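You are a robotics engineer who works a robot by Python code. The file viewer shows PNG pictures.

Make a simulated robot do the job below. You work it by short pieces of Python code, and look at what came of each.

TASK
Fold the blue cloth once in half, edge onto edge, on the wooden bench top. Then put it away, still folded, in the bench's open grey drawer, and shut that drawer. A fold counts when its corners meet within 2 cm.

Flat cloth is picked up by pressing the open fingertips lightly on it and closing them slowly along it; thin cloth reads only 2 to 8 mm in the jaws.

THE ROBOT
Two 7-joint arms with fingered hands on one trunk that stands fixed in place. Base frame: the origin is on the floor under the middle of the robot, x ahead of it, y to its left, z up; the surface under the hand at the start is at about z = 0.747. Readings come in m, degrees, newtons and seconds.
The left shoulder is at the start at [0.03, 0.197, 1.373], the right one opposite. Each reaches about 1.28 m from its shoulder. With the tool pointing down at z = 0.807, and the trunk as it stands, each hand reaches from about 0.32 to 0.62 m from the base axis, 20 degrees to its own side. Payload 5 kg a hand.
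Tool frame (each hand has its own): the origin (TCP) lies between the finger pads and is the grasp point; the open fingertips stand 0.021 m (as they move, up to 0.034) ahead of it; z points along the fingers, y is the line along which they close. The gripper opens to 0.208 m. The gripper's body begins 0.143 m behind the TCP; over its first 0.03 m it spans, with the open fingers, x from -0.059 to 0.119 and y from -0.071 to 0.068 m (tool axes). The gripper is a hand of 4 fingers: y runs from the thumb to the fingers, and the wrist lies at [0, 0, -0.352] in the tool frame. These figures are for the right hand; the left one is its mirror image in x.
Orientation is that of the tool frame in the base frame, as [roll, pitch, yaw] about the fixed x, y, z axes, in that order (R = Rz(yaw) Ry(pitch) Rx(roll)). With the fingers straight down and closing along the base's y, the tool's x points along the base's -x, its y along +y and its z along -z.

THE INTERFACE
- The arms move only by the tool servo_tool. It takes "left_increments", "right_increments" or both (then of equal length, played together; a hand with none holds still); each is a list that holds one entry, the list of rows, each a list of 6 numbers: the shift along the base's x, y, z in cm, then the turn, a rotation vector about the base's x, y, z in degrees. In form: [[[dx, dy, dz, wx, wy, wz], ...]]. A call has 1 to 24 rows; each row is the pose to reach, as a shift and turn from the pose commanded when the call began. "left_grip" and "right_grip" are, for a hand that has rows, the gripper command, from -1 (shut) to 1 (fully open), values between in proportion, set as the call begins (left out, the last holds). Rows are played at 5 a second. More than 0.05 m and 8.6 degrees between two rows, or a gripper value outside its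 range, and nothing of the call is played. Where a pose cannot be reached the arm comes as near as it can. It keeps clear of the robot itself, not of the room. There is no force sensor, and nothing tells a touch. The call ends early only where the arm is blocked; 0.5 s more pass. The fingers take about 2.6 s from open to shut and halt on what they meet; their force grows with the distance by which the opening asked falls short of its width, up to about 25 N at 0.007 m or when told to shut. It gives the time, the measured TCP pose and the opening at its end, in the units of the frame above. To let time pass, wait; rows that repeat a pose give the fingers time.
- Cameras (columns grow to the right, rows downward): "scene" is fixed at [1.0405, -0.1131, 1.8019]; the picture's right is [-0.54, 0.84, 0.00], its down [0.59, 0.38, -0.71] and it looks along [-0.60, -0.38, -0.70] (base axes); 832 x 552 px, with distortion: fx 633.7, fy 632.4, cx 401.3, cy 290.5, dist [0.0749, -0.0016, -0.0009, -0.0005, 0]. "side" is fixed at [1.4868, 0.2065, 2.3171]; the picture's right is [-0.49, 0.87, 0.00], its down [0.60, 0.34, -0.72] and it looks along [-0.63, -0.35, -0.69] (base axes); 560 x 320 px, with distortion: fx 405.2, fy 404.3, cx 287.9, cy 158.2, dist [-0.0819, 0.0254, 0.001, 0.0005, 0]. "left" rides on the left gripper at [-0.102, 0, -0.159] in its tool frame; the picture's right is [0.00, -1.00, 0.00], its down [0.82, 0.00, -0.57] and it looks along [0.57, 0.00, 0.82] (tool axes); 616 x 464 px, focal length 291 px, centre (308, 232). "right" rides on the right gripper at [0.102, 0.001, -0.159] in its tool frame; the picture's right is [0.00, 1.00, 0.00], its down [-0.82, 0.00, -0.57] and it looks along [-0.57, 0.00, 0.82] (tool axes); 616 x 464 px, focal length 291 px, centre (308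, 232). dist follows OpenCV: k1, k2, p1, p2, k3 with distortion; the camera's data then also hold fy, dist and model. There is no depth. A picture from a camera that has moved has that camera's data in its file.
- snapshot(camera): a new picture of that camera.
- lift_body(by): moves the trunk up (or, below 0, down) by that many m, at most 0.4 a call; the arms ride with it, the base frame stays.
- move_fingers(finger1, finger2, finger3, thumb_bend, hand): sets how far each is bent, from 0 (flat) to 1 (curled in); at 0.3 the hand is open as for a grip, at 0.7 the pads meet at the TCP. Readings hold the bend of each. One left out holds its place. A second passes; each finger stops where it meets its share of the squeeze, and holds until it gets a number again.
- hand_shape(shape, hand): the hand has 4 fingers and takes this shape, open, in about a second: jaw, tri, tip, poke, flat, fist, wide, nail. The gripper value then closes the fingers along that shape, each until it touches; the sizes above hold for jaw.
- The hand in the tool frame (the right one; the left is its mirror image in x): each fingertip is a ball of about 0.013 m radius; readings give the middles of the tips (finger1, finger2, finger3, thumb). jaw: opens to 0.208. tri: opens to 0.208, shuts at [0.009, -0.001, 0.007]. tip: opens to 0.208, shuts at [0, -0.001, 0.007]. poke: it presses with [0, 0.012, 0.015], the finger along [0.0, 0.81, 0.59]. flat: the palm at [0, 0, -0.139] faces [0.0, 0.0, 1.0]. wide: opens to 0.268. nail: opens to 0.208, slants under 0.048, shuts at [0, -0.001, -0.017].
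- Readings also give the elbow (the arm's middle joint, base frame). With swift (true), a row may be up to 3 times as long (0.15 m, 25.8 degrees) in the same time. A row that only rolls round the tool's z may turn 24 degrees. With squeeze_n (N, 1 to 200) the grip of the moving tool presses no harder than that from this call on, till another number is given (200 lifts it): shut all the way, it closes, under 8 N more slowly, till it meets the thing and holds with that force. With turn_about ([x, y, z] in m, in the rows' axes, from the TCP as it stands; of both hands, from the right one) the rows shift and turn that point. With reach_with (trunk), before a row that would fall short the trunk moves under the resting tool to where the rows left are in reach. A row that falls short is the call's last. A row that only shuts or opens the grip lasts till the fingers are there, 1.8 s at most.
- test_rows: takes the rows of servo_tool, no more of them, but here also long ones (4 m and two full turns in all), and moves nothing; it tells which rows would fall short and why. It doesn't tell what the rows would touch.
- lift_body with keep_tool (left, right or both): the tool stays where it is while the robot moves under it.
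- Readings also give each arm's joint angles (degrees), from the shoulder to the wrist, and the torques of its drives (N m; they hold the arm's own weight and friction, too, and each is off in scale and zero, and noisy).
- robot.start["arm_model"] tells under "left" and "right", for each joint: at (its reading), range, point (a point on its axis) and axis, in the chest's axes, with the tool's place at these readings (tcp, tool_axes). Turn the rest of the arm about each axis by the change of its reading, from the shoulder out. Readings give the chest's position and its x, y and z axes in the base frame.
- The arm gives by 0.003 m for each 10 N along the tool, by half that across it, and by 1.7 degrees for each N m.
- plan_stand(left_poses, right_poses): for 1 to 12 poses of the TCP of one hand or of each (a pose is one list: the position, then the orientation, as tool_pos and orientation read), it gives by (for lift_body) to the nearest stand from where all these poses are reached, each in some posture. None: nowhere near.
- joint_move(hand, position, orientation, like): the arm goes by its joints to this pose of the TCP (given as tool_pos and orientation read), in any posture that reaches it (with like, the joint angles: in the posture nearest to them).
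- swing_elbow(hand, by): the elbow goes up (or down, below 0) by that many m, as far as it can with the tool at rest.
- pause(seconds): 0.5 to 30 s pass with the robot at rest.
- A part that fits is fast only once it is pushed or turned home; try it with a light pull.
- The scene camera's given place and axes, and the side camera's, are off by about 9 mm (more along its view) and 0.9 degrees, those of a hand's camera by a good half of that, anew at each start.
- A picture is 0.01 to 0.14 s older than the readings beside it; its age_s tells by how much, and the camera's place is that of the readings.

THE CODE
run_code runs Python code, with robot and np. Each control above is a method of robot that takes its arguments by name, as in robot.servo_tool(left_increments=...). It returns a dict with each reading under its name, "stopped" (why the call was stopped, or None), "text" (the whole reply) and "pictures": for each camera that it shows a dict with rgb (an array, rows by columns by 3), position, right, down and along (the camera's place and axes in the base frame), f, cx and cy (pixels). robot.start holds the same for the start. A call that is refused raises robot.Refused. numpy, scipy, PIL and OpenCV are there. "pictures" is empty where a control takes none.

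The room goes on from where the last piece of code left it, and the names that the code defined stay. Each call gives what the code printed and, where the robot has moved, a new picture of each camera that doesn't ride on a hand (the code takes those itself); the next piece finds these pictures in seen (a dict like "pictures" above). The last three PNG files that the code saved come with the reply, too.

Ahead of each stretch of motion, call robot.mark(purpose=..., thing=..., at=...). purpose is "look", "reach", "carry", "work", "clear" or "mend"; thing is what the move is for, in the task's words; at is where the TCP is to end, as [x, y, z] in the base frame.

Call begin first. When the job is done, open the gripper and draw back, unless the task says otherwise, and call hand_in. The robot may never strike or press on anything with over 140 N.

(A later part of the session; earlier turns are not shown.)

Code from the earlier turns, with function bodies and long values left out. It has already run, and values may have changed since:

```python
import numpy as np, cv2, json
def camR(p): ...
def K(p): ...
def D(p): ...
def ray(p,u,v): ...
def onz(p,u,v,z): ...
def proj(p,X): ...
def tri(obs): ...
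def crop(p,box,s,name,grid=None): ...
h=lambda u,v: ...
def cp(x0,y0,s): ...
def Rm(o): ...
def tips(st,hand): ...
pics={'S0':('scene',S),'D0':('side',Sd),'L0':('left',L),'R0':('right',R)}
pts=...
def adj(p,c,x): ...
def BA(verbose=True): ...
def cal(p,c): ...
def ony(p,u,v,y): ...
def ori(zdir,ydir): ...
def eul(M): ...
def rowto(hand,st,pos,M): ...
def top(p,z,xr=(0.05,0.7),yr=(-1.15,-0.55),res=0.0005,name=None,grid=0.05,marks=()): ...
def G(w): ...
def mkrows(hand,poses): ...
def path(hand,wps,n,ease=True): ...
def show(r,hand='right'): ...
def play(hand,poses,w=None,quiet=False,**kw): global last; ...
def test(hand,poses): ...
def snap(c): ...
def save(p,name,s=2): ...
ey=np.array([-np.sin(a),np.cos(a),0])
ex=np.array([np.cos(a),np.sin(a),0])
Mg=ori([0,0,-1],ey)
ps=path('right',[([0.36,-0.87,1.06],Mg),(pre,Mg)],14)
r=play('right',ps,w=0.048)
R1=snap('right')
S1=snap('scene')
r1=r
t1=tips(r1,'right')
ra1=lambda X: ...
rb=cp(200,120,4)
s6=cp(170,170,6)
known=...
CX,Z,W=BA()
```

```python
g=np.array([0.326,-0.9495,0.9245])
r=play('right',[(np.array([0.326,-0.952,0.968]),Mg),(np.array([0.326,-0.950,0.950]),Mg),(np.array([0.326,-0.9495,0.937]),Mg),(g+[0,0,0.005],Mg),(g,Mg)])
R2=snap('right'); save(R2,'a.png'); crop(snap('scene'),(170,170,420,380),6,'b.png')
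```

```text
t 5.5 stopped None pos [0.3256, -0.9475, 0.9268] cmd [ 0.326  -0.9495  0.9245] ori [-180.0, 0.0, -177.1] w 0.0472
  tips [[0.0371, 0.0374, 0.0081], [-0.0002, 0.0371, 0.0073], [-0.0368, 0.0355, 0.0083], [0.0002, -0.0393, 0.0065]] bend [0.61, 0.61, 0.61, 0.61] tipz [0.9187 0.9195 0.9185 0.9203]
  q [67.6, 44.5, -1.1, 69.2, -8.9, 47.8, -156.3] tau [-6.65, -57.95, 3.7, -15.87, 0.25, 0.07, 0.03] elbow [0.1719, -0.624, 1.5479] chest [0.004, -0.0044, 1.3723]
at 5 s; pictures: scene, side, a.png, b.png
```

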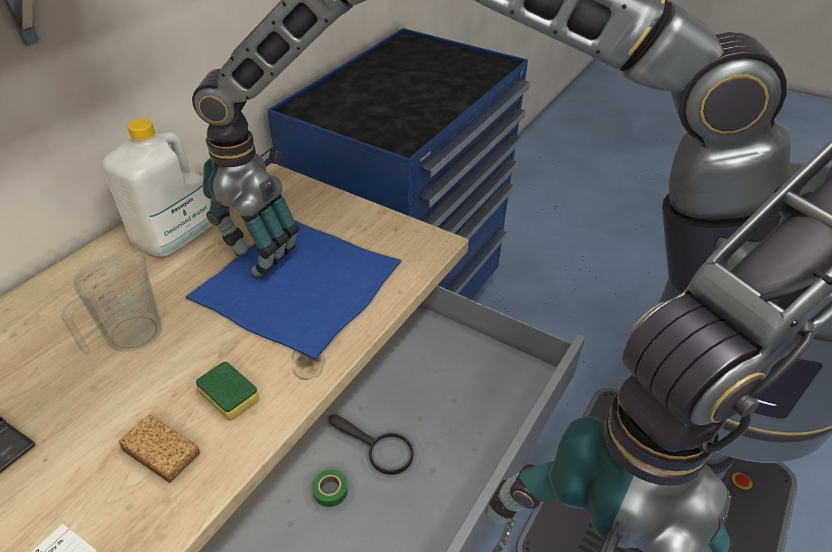

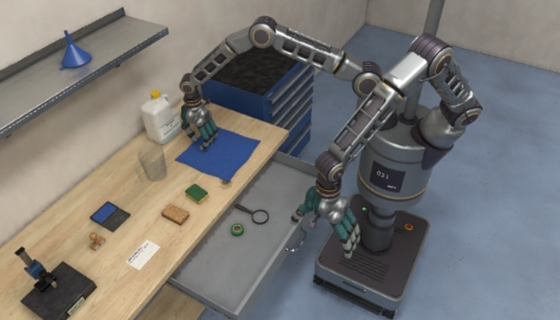

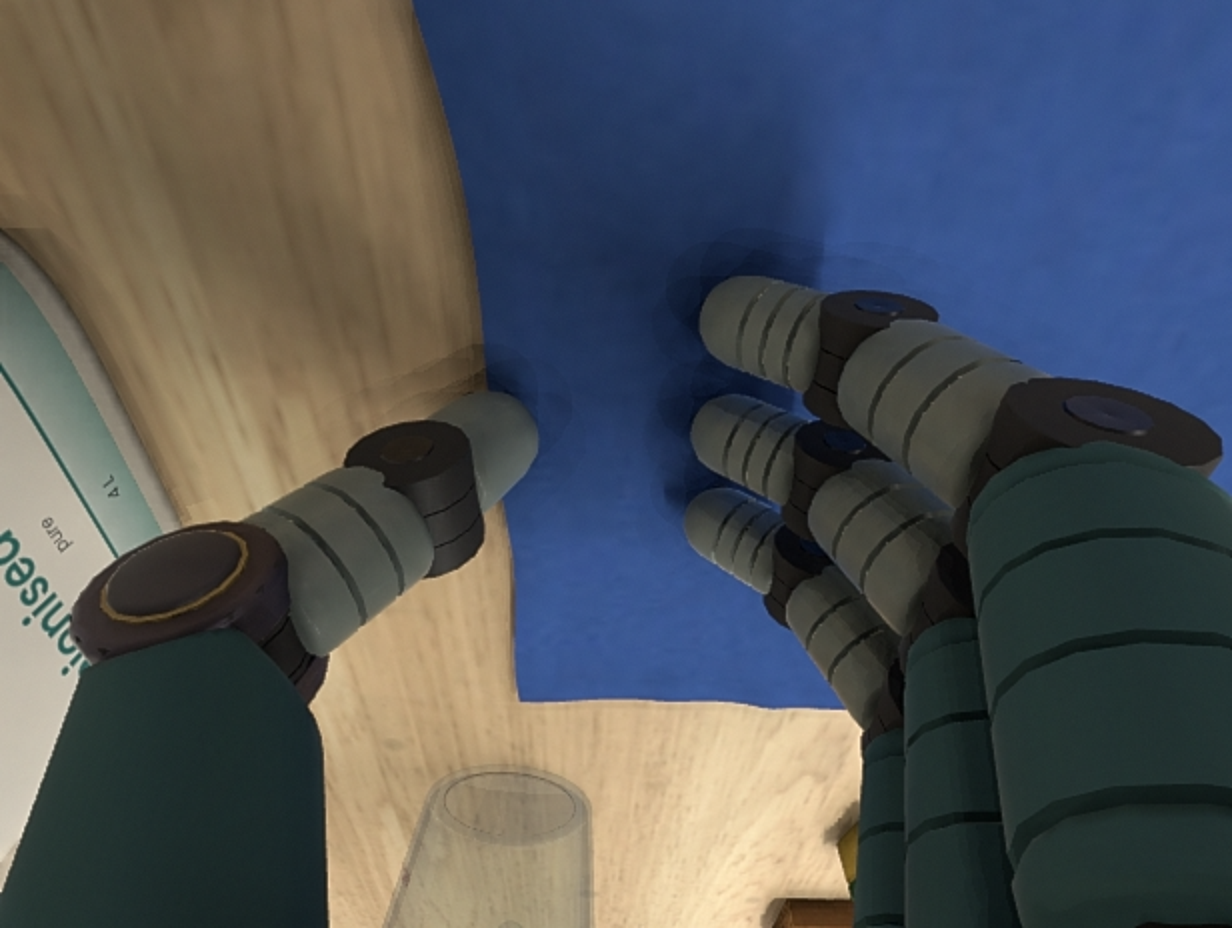

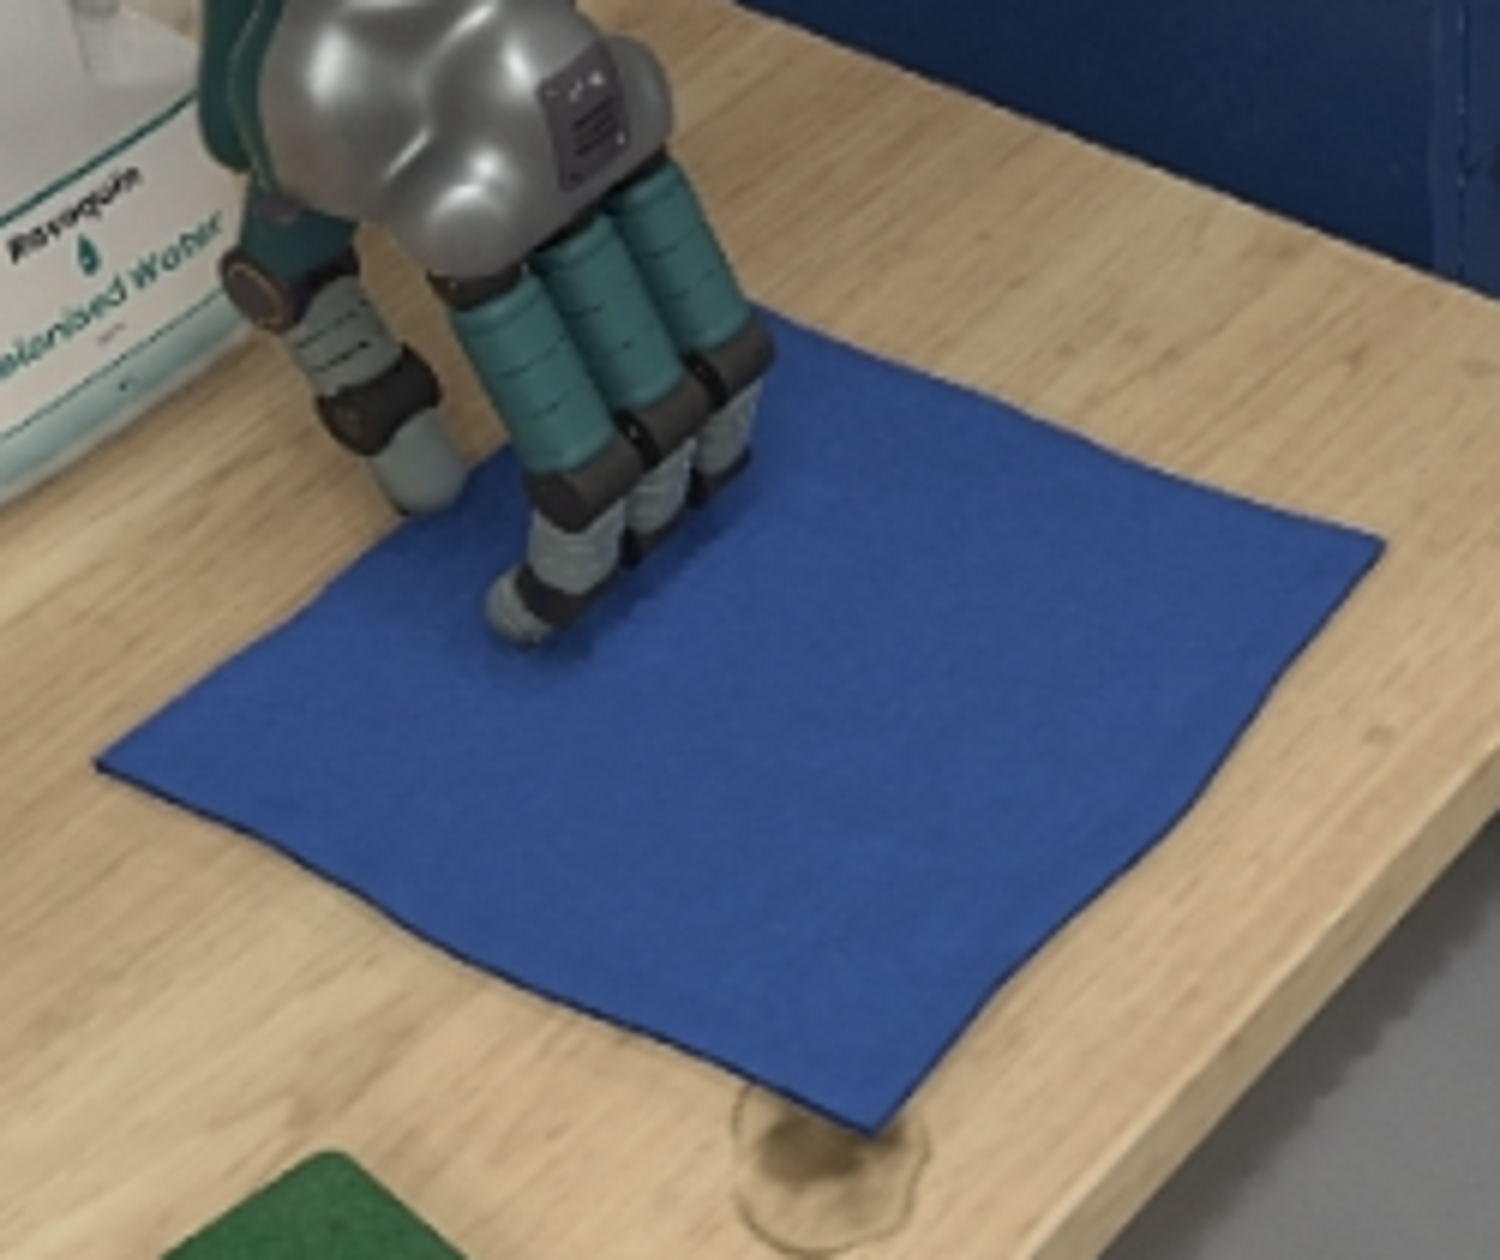

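```python
pics['R2']=('right',R2); pts['A'][1].append(('R2',h(520,701)))
CX,Z,W=BA(False); print(Z,W['A'])
def fshift(Pa,Pb,boxes):
    out=[]
    for b in boxes:
        A=cv2.cvtColor(Pa['rgb'],cv2.COLOR_RGB2GRAY).astype('f4')[b[1]:b[3],b[0]:b[2]];B=cv2.cvtColor(Pb['rgb'],cv2.COLOR_RGB2GRAY).astype('f4')[b[1]:b[3],b[0]:b[2]]
        w=np.eye(2,3,dtype='f4')
        try: cv2.findTransformECC(A,B,w,cv2.MOTION_TRANSLATION); out.append(np.round(w[:,2],2))
        except Exception as e: out.append(None)
    return out
boxes=[(366,148,420,180),(362,205,405,235),(356,252,392,275),(185,218,240,262)]
print(fshift(R1,R2,boxes))
g=g-[0,0,0.0025]
r=play('right',[(g,Mg)])
R3=snap('right'); print(fshift(R1,R3,boxes))
```

```text
{'bench': np.float64(0.9053583469212155), 'floor': np.float64(0.7511173584749639), 'ft': np.float64(0.8581338380997848)} [ 0.4878 -0.9879  0.9086]
[array([ 0.34, -0.25], dtype=float32), array([0.19, 0.09], dtype=float32), array([ 0.3 , -0.23], dtype=float32), array([-0.24, -0.02], dtype=float32)]
t 5.8 stopped None pos [0.3257, -0.9479, 0.9264] cmd [ 0.326  -0.9495  0.922 ] ori [179.9, -0.2, -177.0] w 0.0476
  tips [[0.0371, 0.0374, 0.0081], [-0.0002, 0.0371, 0.0073], [-0.0369, 0.0373, 0.0075], [0.0002, -0.0393, 0.0065]] bend [0.61, 0.61, 0.61, 0.61] tipz [0.9185 0.9192 0.9188 0.9198]
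  q [67.7, 44.7, -1.0, 68.9, -8.9, 47.9, -156.4] tau [-5.86, -54.88, 4.09, -14.77, 0.32, -0.33, -0.07] elbow [0.1716, -0.6221, 1.5483] chest [0.0038, -0.0041, 1.3723]
[array([ 0.62, -0.11], dtype=float32), array([0.51, 0.03], dtype=float32), array([ 0.86, -0.1 ], dtype=float32), array([-0.2 , -0.01], dtype=float32)]
at 6 s; pictures: scene, side
```

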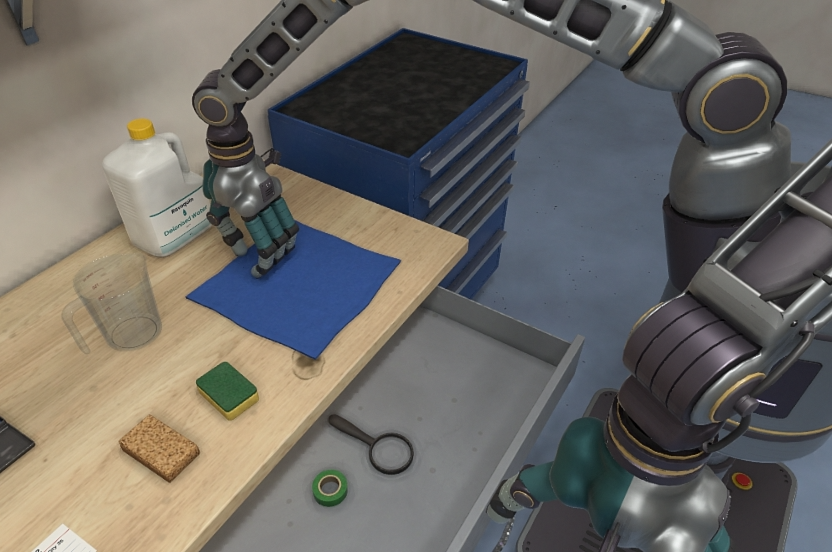

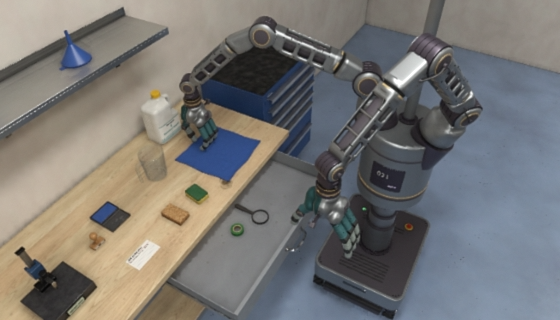

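```python
r=play('right',[(g,Mg)],w=0.0,squeeze_n=7)
save(snap('right'),'a.png'); crop(snap('scene'),(170,170,420,380),6,'b.png')
```

```text
t 6.5 stopped None pos [0.3263, -0.9473, 0.9258] cmd [ 0.326  -0.9495  0.922 ] ori [179.8, -0.2, -177.0] w 0.0341
  tips [[0.0377, 0.0302, 0.0083], [-0.0003, 0.0297, 0.0083], [-0.037, 0.0299, 0.008], [-0.0001, -0.0311, 0.0058]] bend [0.63, 0.63, 0.63, 0.63] tipz [0.9177 0.9176 0.9178 0.9199]
  q [67.7, 44.8, -1.0, 68.7, -8.8, 48.1, -156.4] tau [-5.33, -55.6, 2.78, -14.65, -0.07, -0.48, 0.06] elbow [0.1692, -0.6236, 1.5443] chest [0.0046, -0.0037, 1.3707]
at 7 s; pictures: scene, side, a.png, b.png
```

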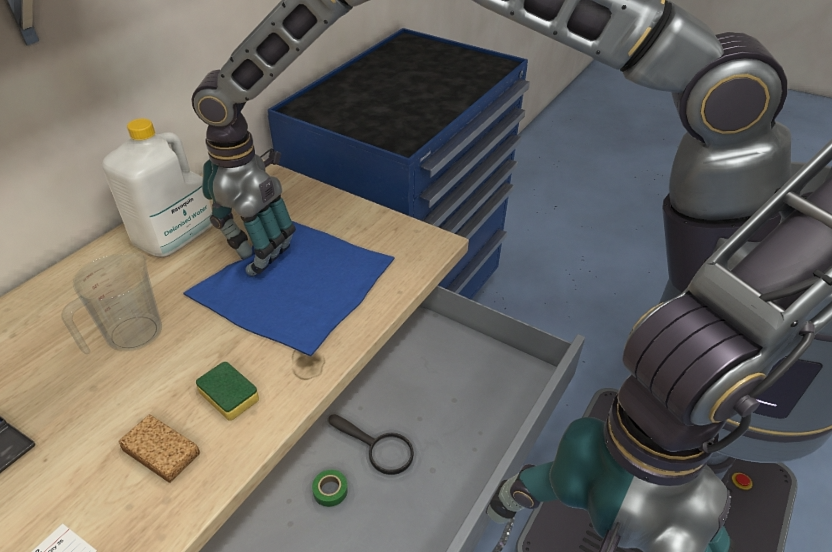

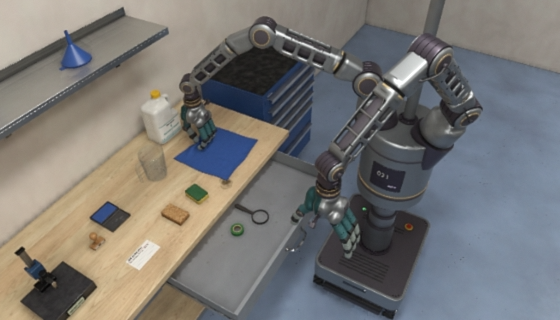

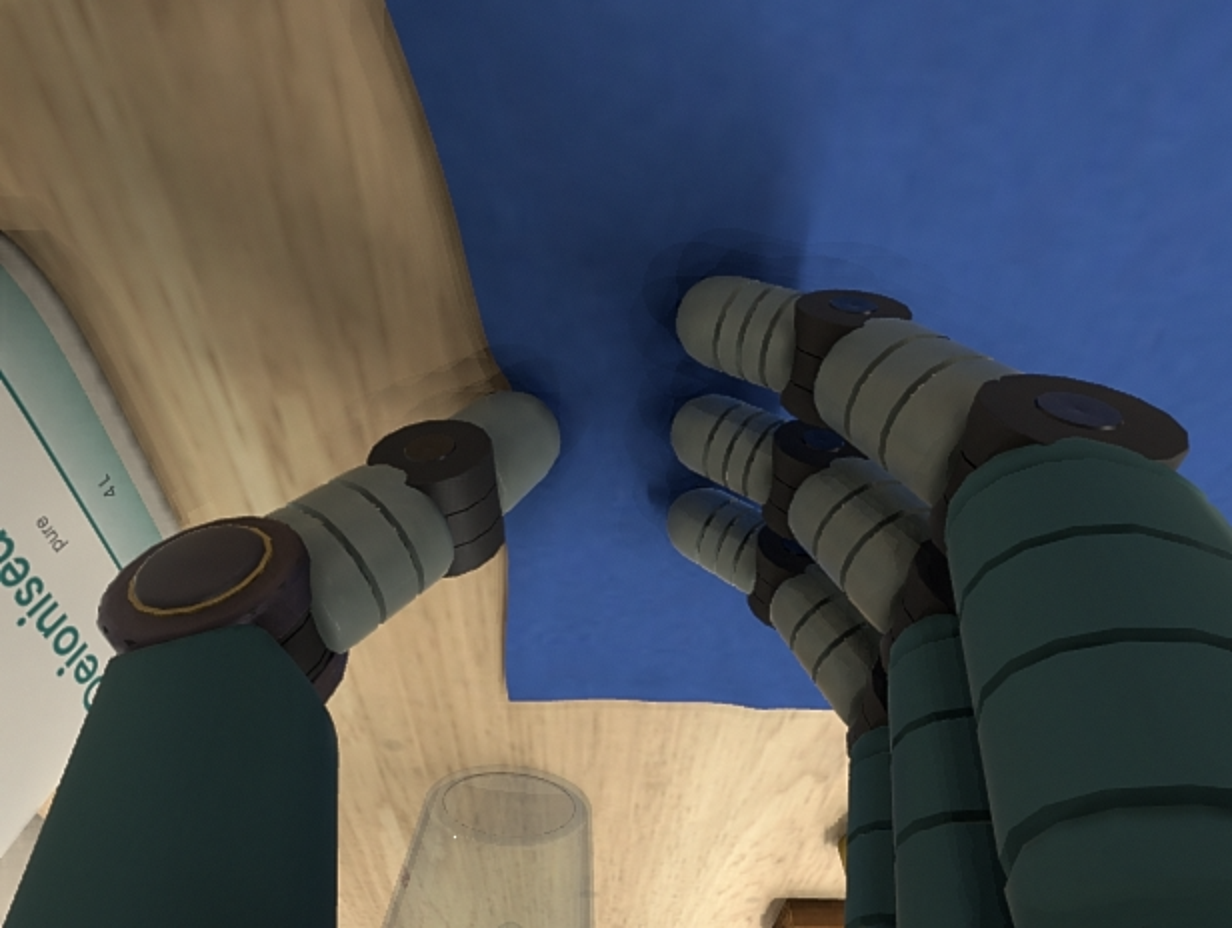

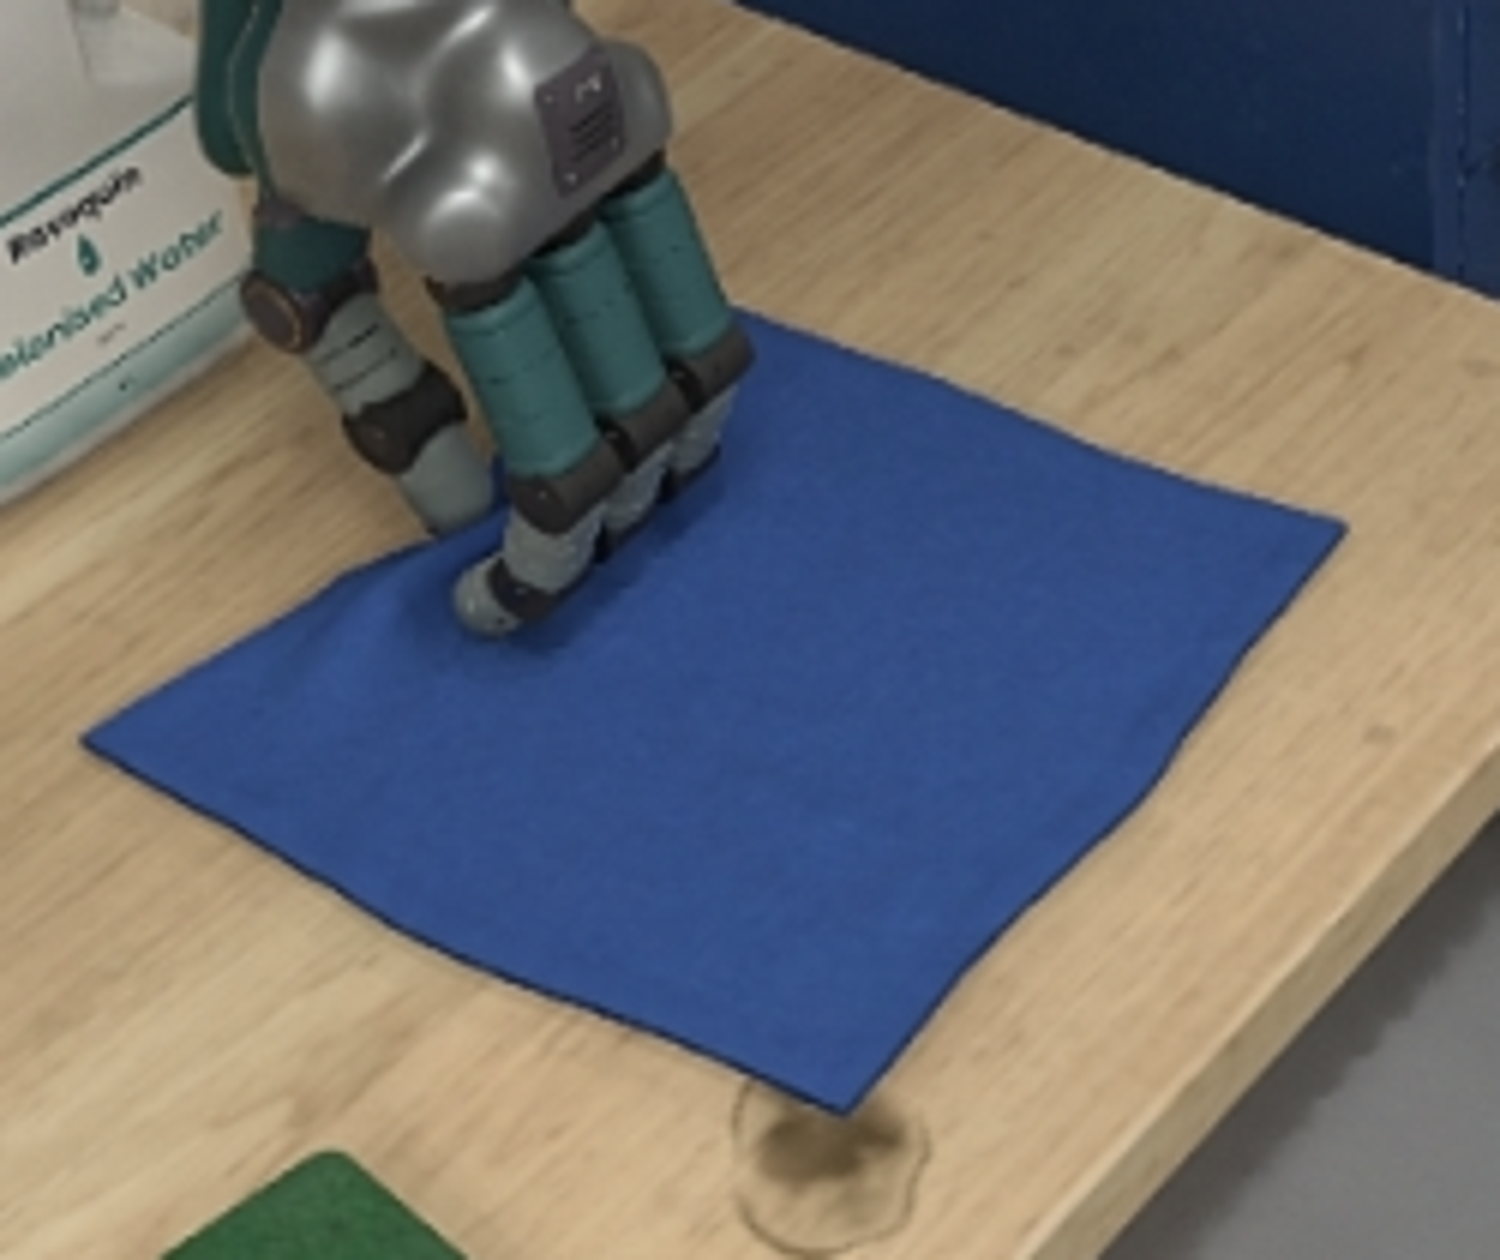

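```python
r=play('right',[(g,Mg)]*3,w=0.0,squeeze_n=20)
save(snap('right'),'a.png'); crop(snap('scene'),(170,170,420,380),6,'b.png')
```

```text
t 9.0 stopped None pos [0.3264, -0.9489, 0.9252] cmd [ 0.326  -0.9495  0.922 ] ori [180.0, 0.0, -177.0] w 0.0
  tips [[0.0368, -0.0034, 0.0035], [0.0003, 0.0169, 0.0081], [-0.0363, 0.0017, 0.0045], [-0.0001, -0.0135, 0.005]] bend [0.74, 0.69, 0.73, 0.7] tipz [0.9217 0.9171 0.9207 0.9202]
  q [67.6, 44.7, -1.0, 69.0, -8.9, 47.6, -156.3] tau [-5.36, -55.2, 2.56, -13.8, -0.03, 0.4, 0.01] elbow [0.1694, -0.6239, 1.5465] chest [0.0047, -0.0041, 1.3707]
at 9 s; pictures: scene, side, a.png, b.png
```

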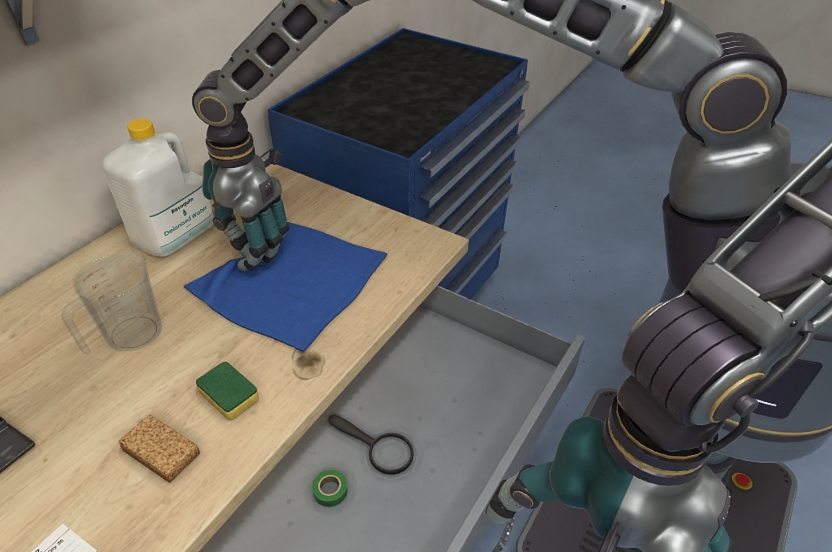

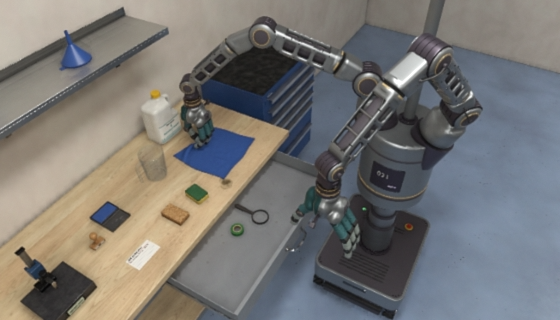

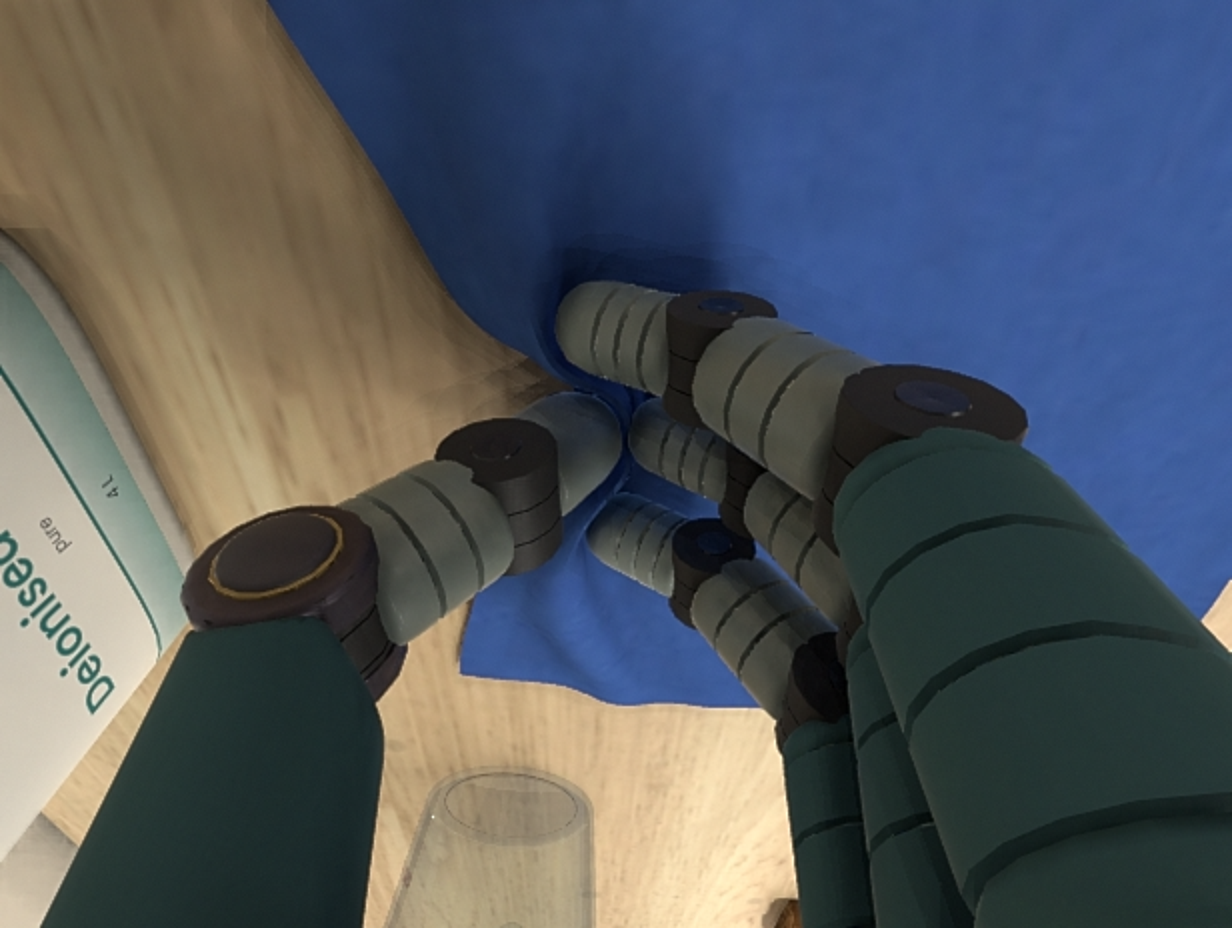

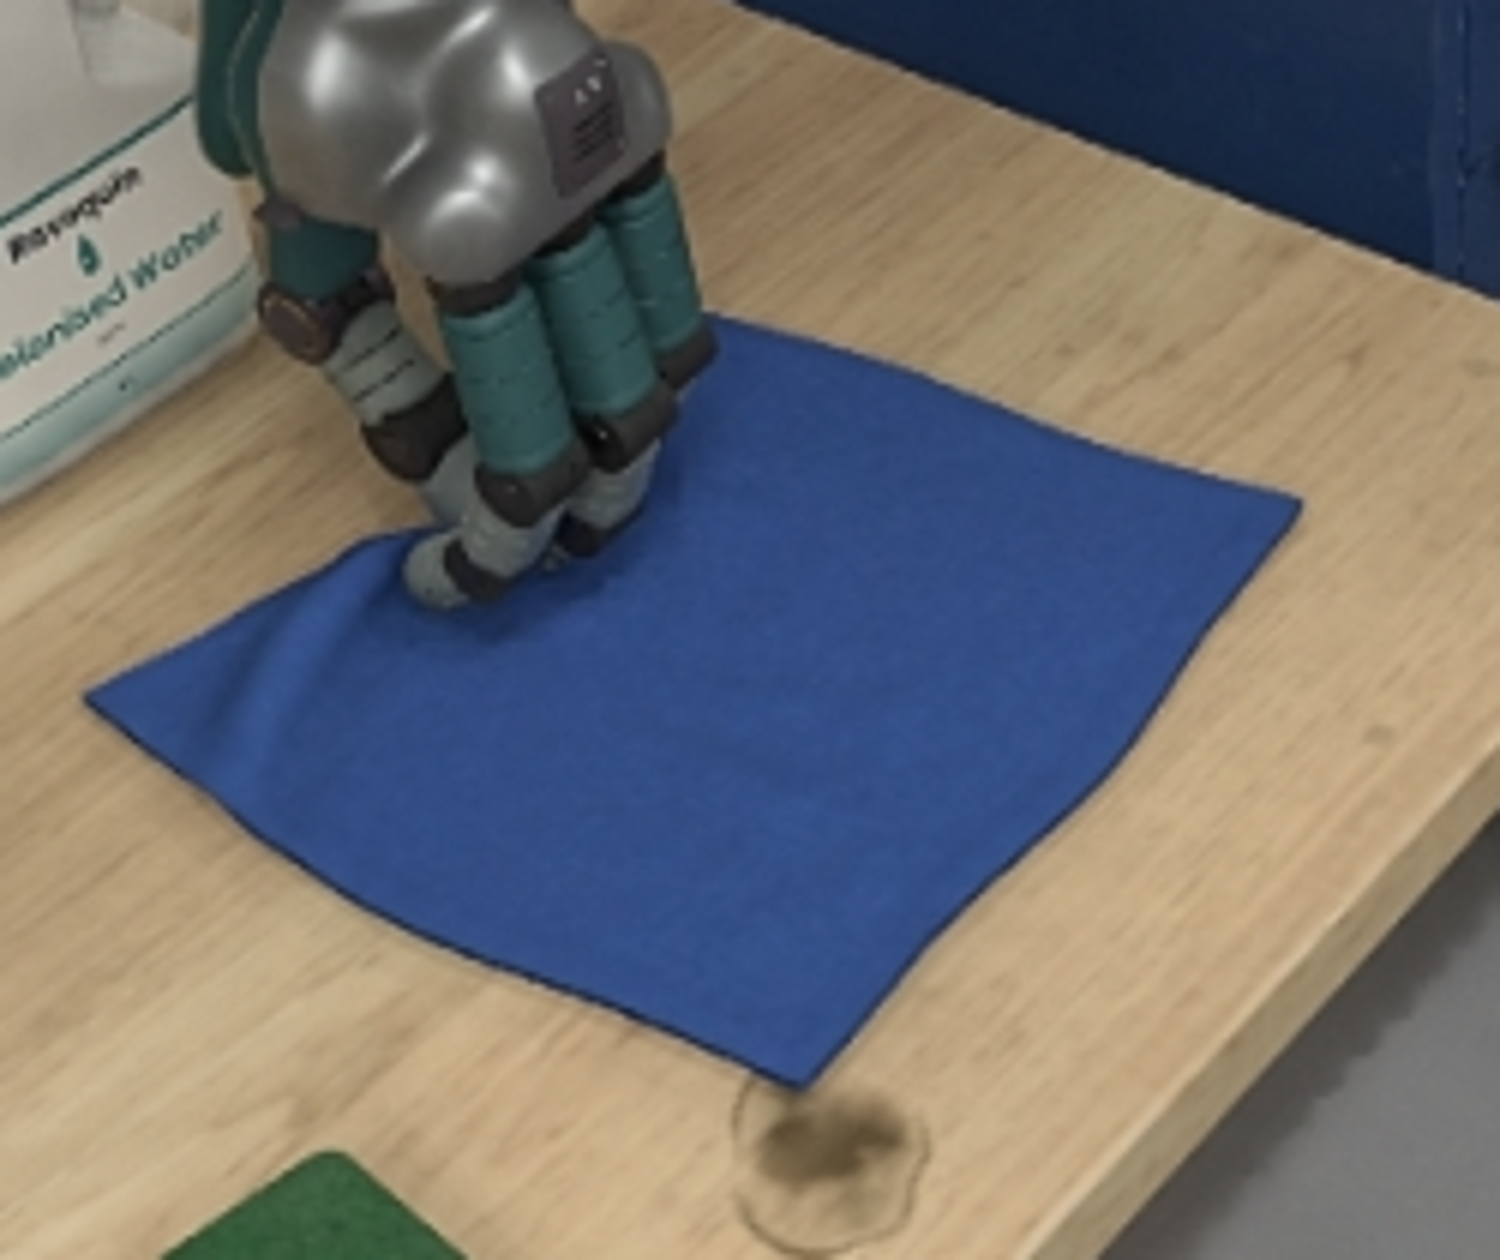

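```python
S3=snap('scene'); top(cal(S3,'scene'),0.908,name='c.png')
def Mt(deg): t=np.radians(deg); return ori(np.array([0,0,-1.])*np.cos(t)-ey*np.sin(t),ey*np.cos(t)+np.array([0,0,-1.])*np.sin(t))
def fp(s,z,lat=0): q=g+ey*s+ex*lat; q[2]=z; return q
robot.mark(purpose='work',thing='blue cloth',at=[0.313,-0.72,0.94])
ps=path('right',[(fp(0.012,0.965),Mt(2)),(fp(0.05,1.015),Mt(7)),(fp(0.105,1.04),Mt(14))],12)
r=play('right',ps)
save(snap('right'),'a.png'); crop(snap('scene'),(170,150,420,380),6,'b.png')
```

```text
t 12.5 stopped None pos [0.321, -0.843, 1.0439] cmd [ 0.3205 -0.8446  1.04  ] ori [-166.2, 0.0, -177.1] w 0.0
  tips [[0.0366, -0.0039, 0.0041], [0.0005, 0.0174, 0.0102], [-0.0374, 0.0012, 0.0058], [0.0, -0.0093, 0.004]] bend [0.74, 0.68, 0.73, 0.71] tipz [1.0408 1.0298 1.038  1.0422]
  q [51.4, 20.9, -12.5, 105.6, -24.5, 25.1, -135.2] tau [-5.49, -44.73, 2.71, -15.05, -0.39, -0.67, 0.08] elbow [0.1543, -0.5047, 1.7204] chest [0.0047, -0.0036, 1.3707]
at 13 s; pictures: scene, side, c.png, a.png, b.png
```

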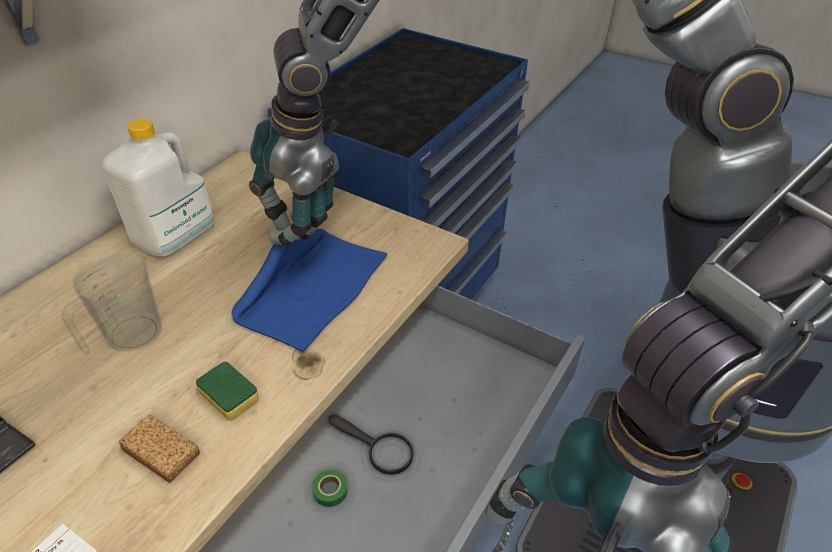

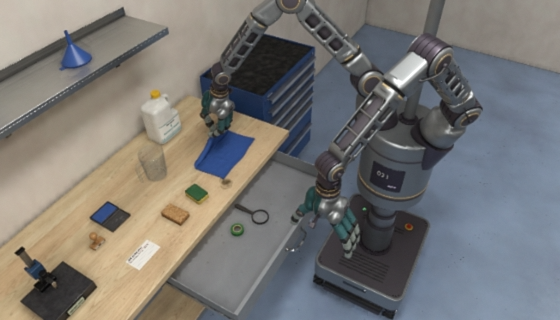

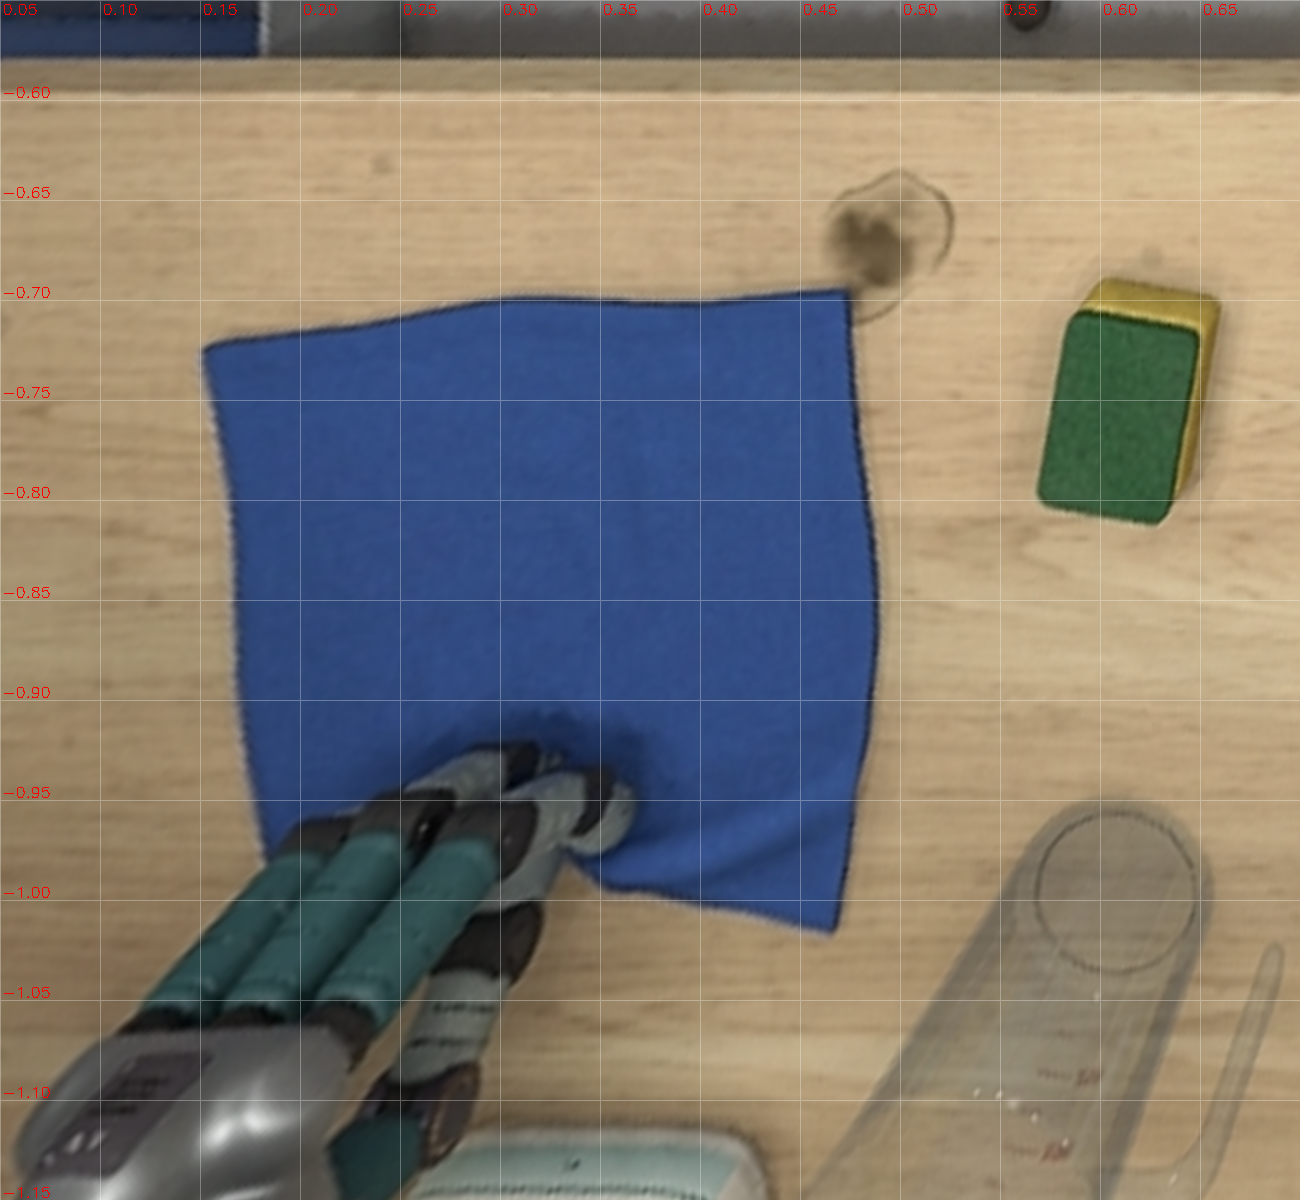

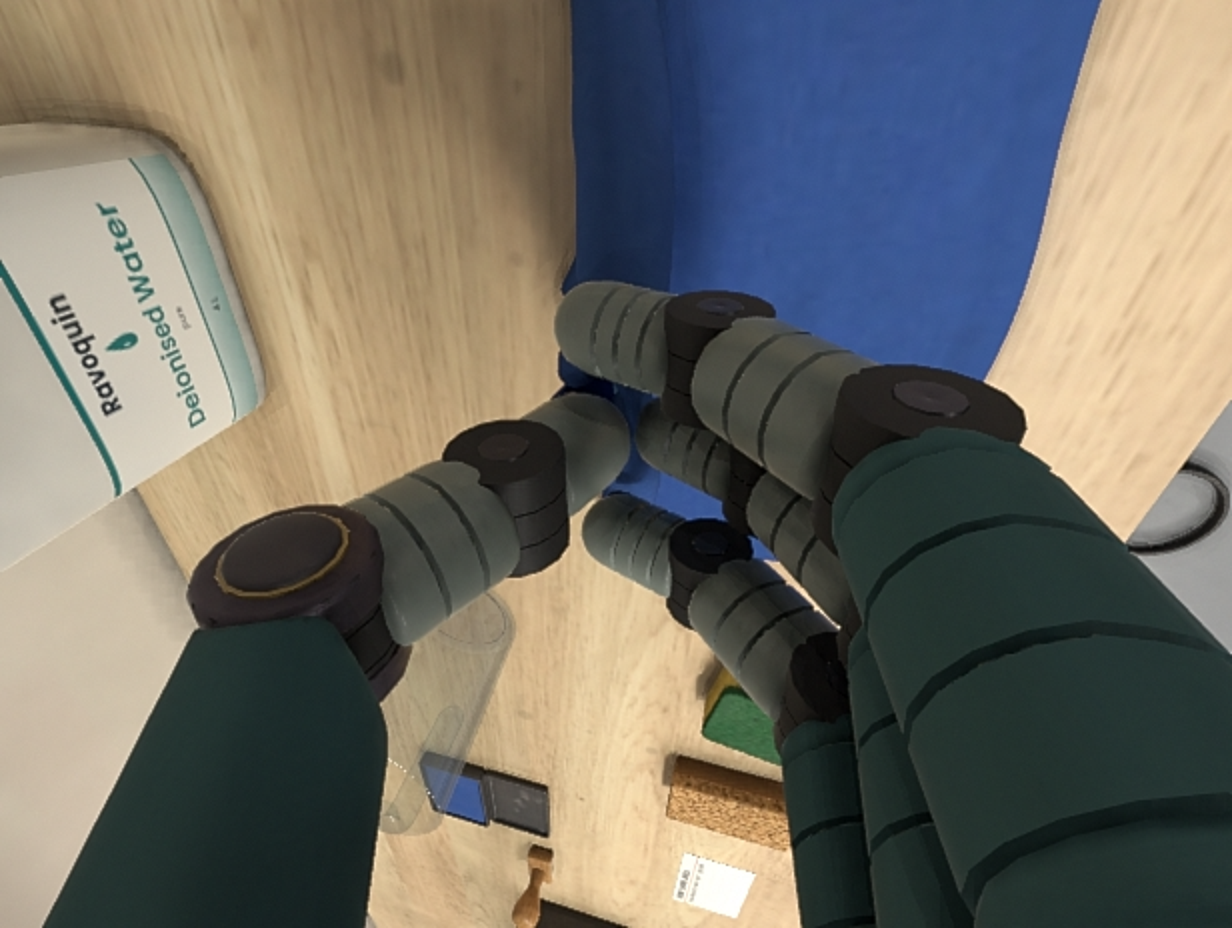

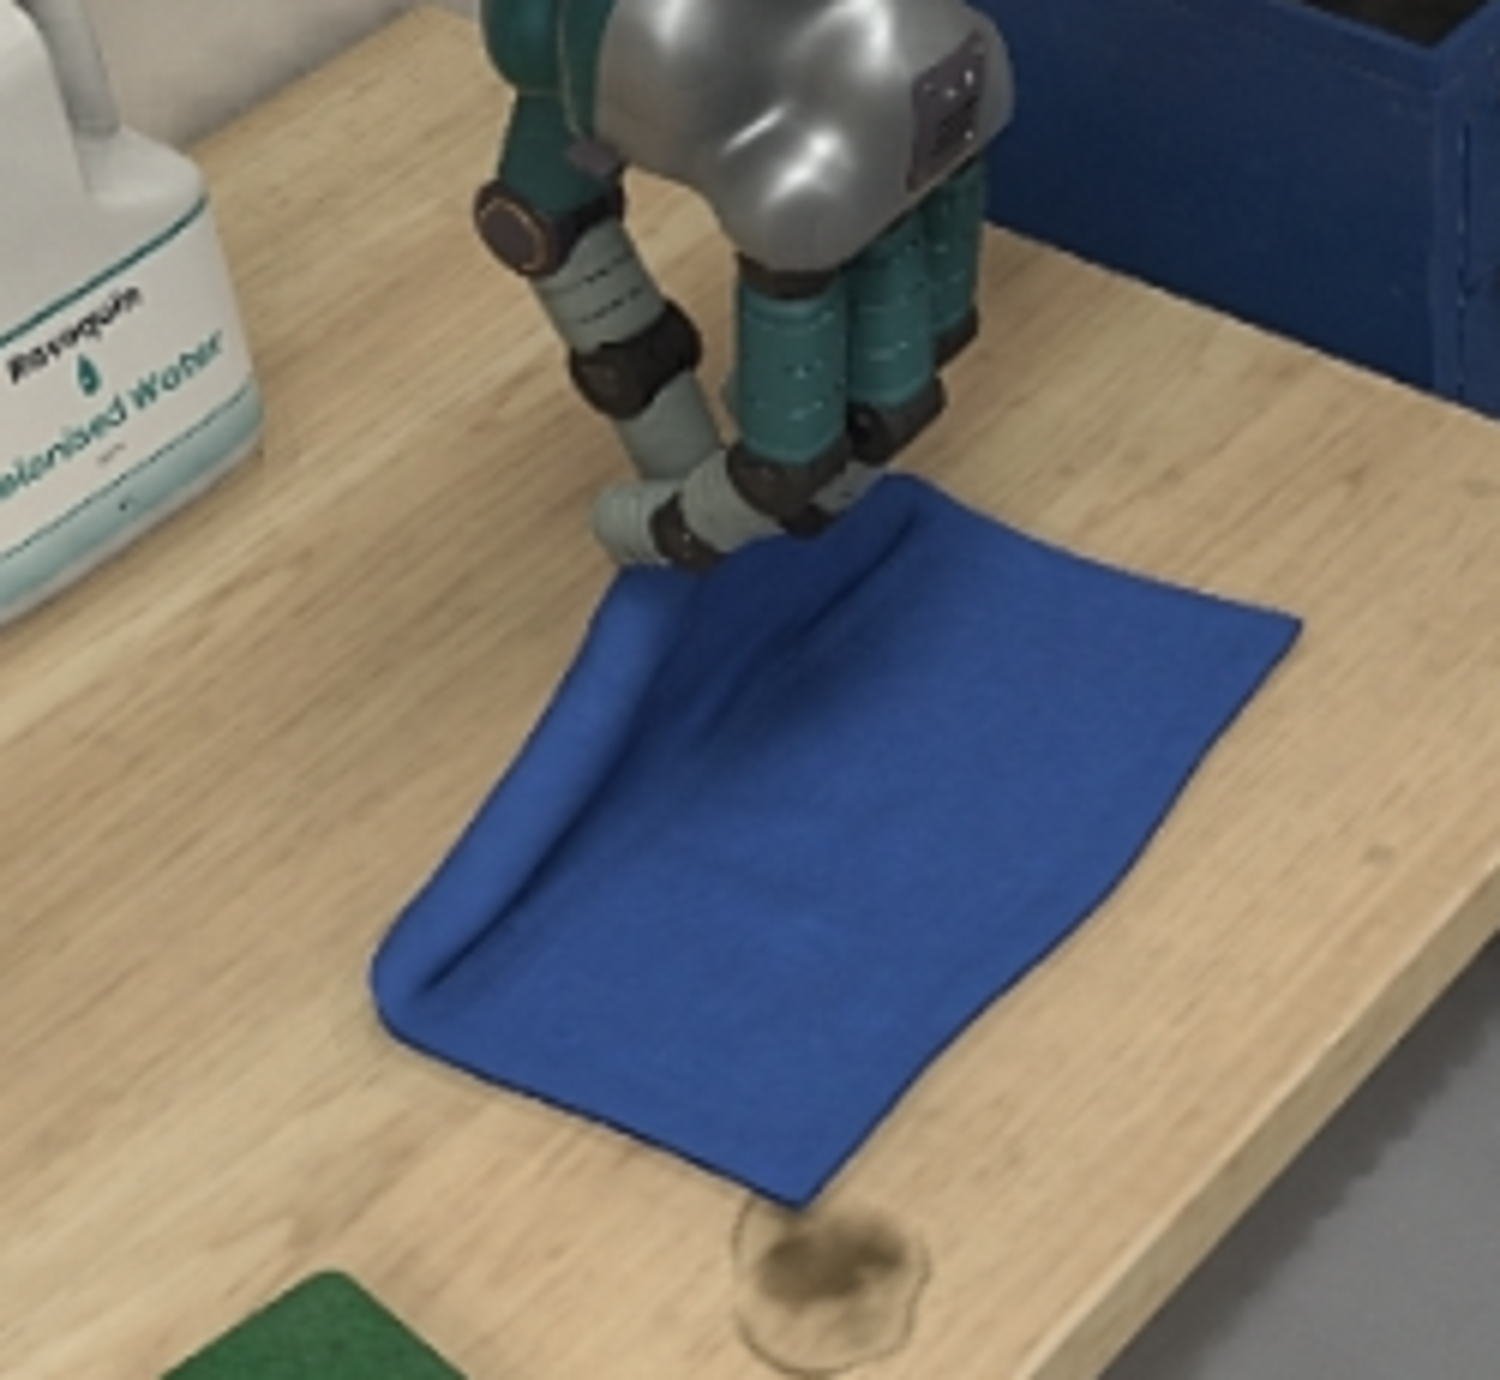

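```python
ps=path('right',[(fp(0.15,1.025),Mt(21)),(fp(0.185,0.985),Mt(28))],7)
r=play('right',ps)
save(snap('right'),'a.png'); crop(snap('scene'),(170,150,420,380),6,'b.png'); crop(snap('side'),(160,100,290,200),10,'c.png')
```

```text
t 18.2 stopped None pos [0.315, -0.7624, 0.9871] cmd [ 0.3163 -0.7648  0.985 ] ori [-151.8, -0.1, -177.1] w 0.0
  tips [[0.0366, -0.0039, 0.0041], [0.0, 0.0189, 0.01], [-0.0374, 0.0012, 0.0058], [0.0, -0.009, 0.0035]] bend [0.74, 0.67, 0.73, 0.72] tipz [0.9854 0.9694 0.9814 0.9883]
  q [3.2, 41.0, -65.2, 127.3, -37.4, -12.4, -100.9] tau [-9.74, -30.19, -10.34, -7.5, 0.24, -0.44, 0.16] elbow [0.3553, -0.3682, 1.6798] chest [0.0043, -0.0037, 1.3702]
at 20 s; pictures: scene, side, a.png, b.png, c.png
```

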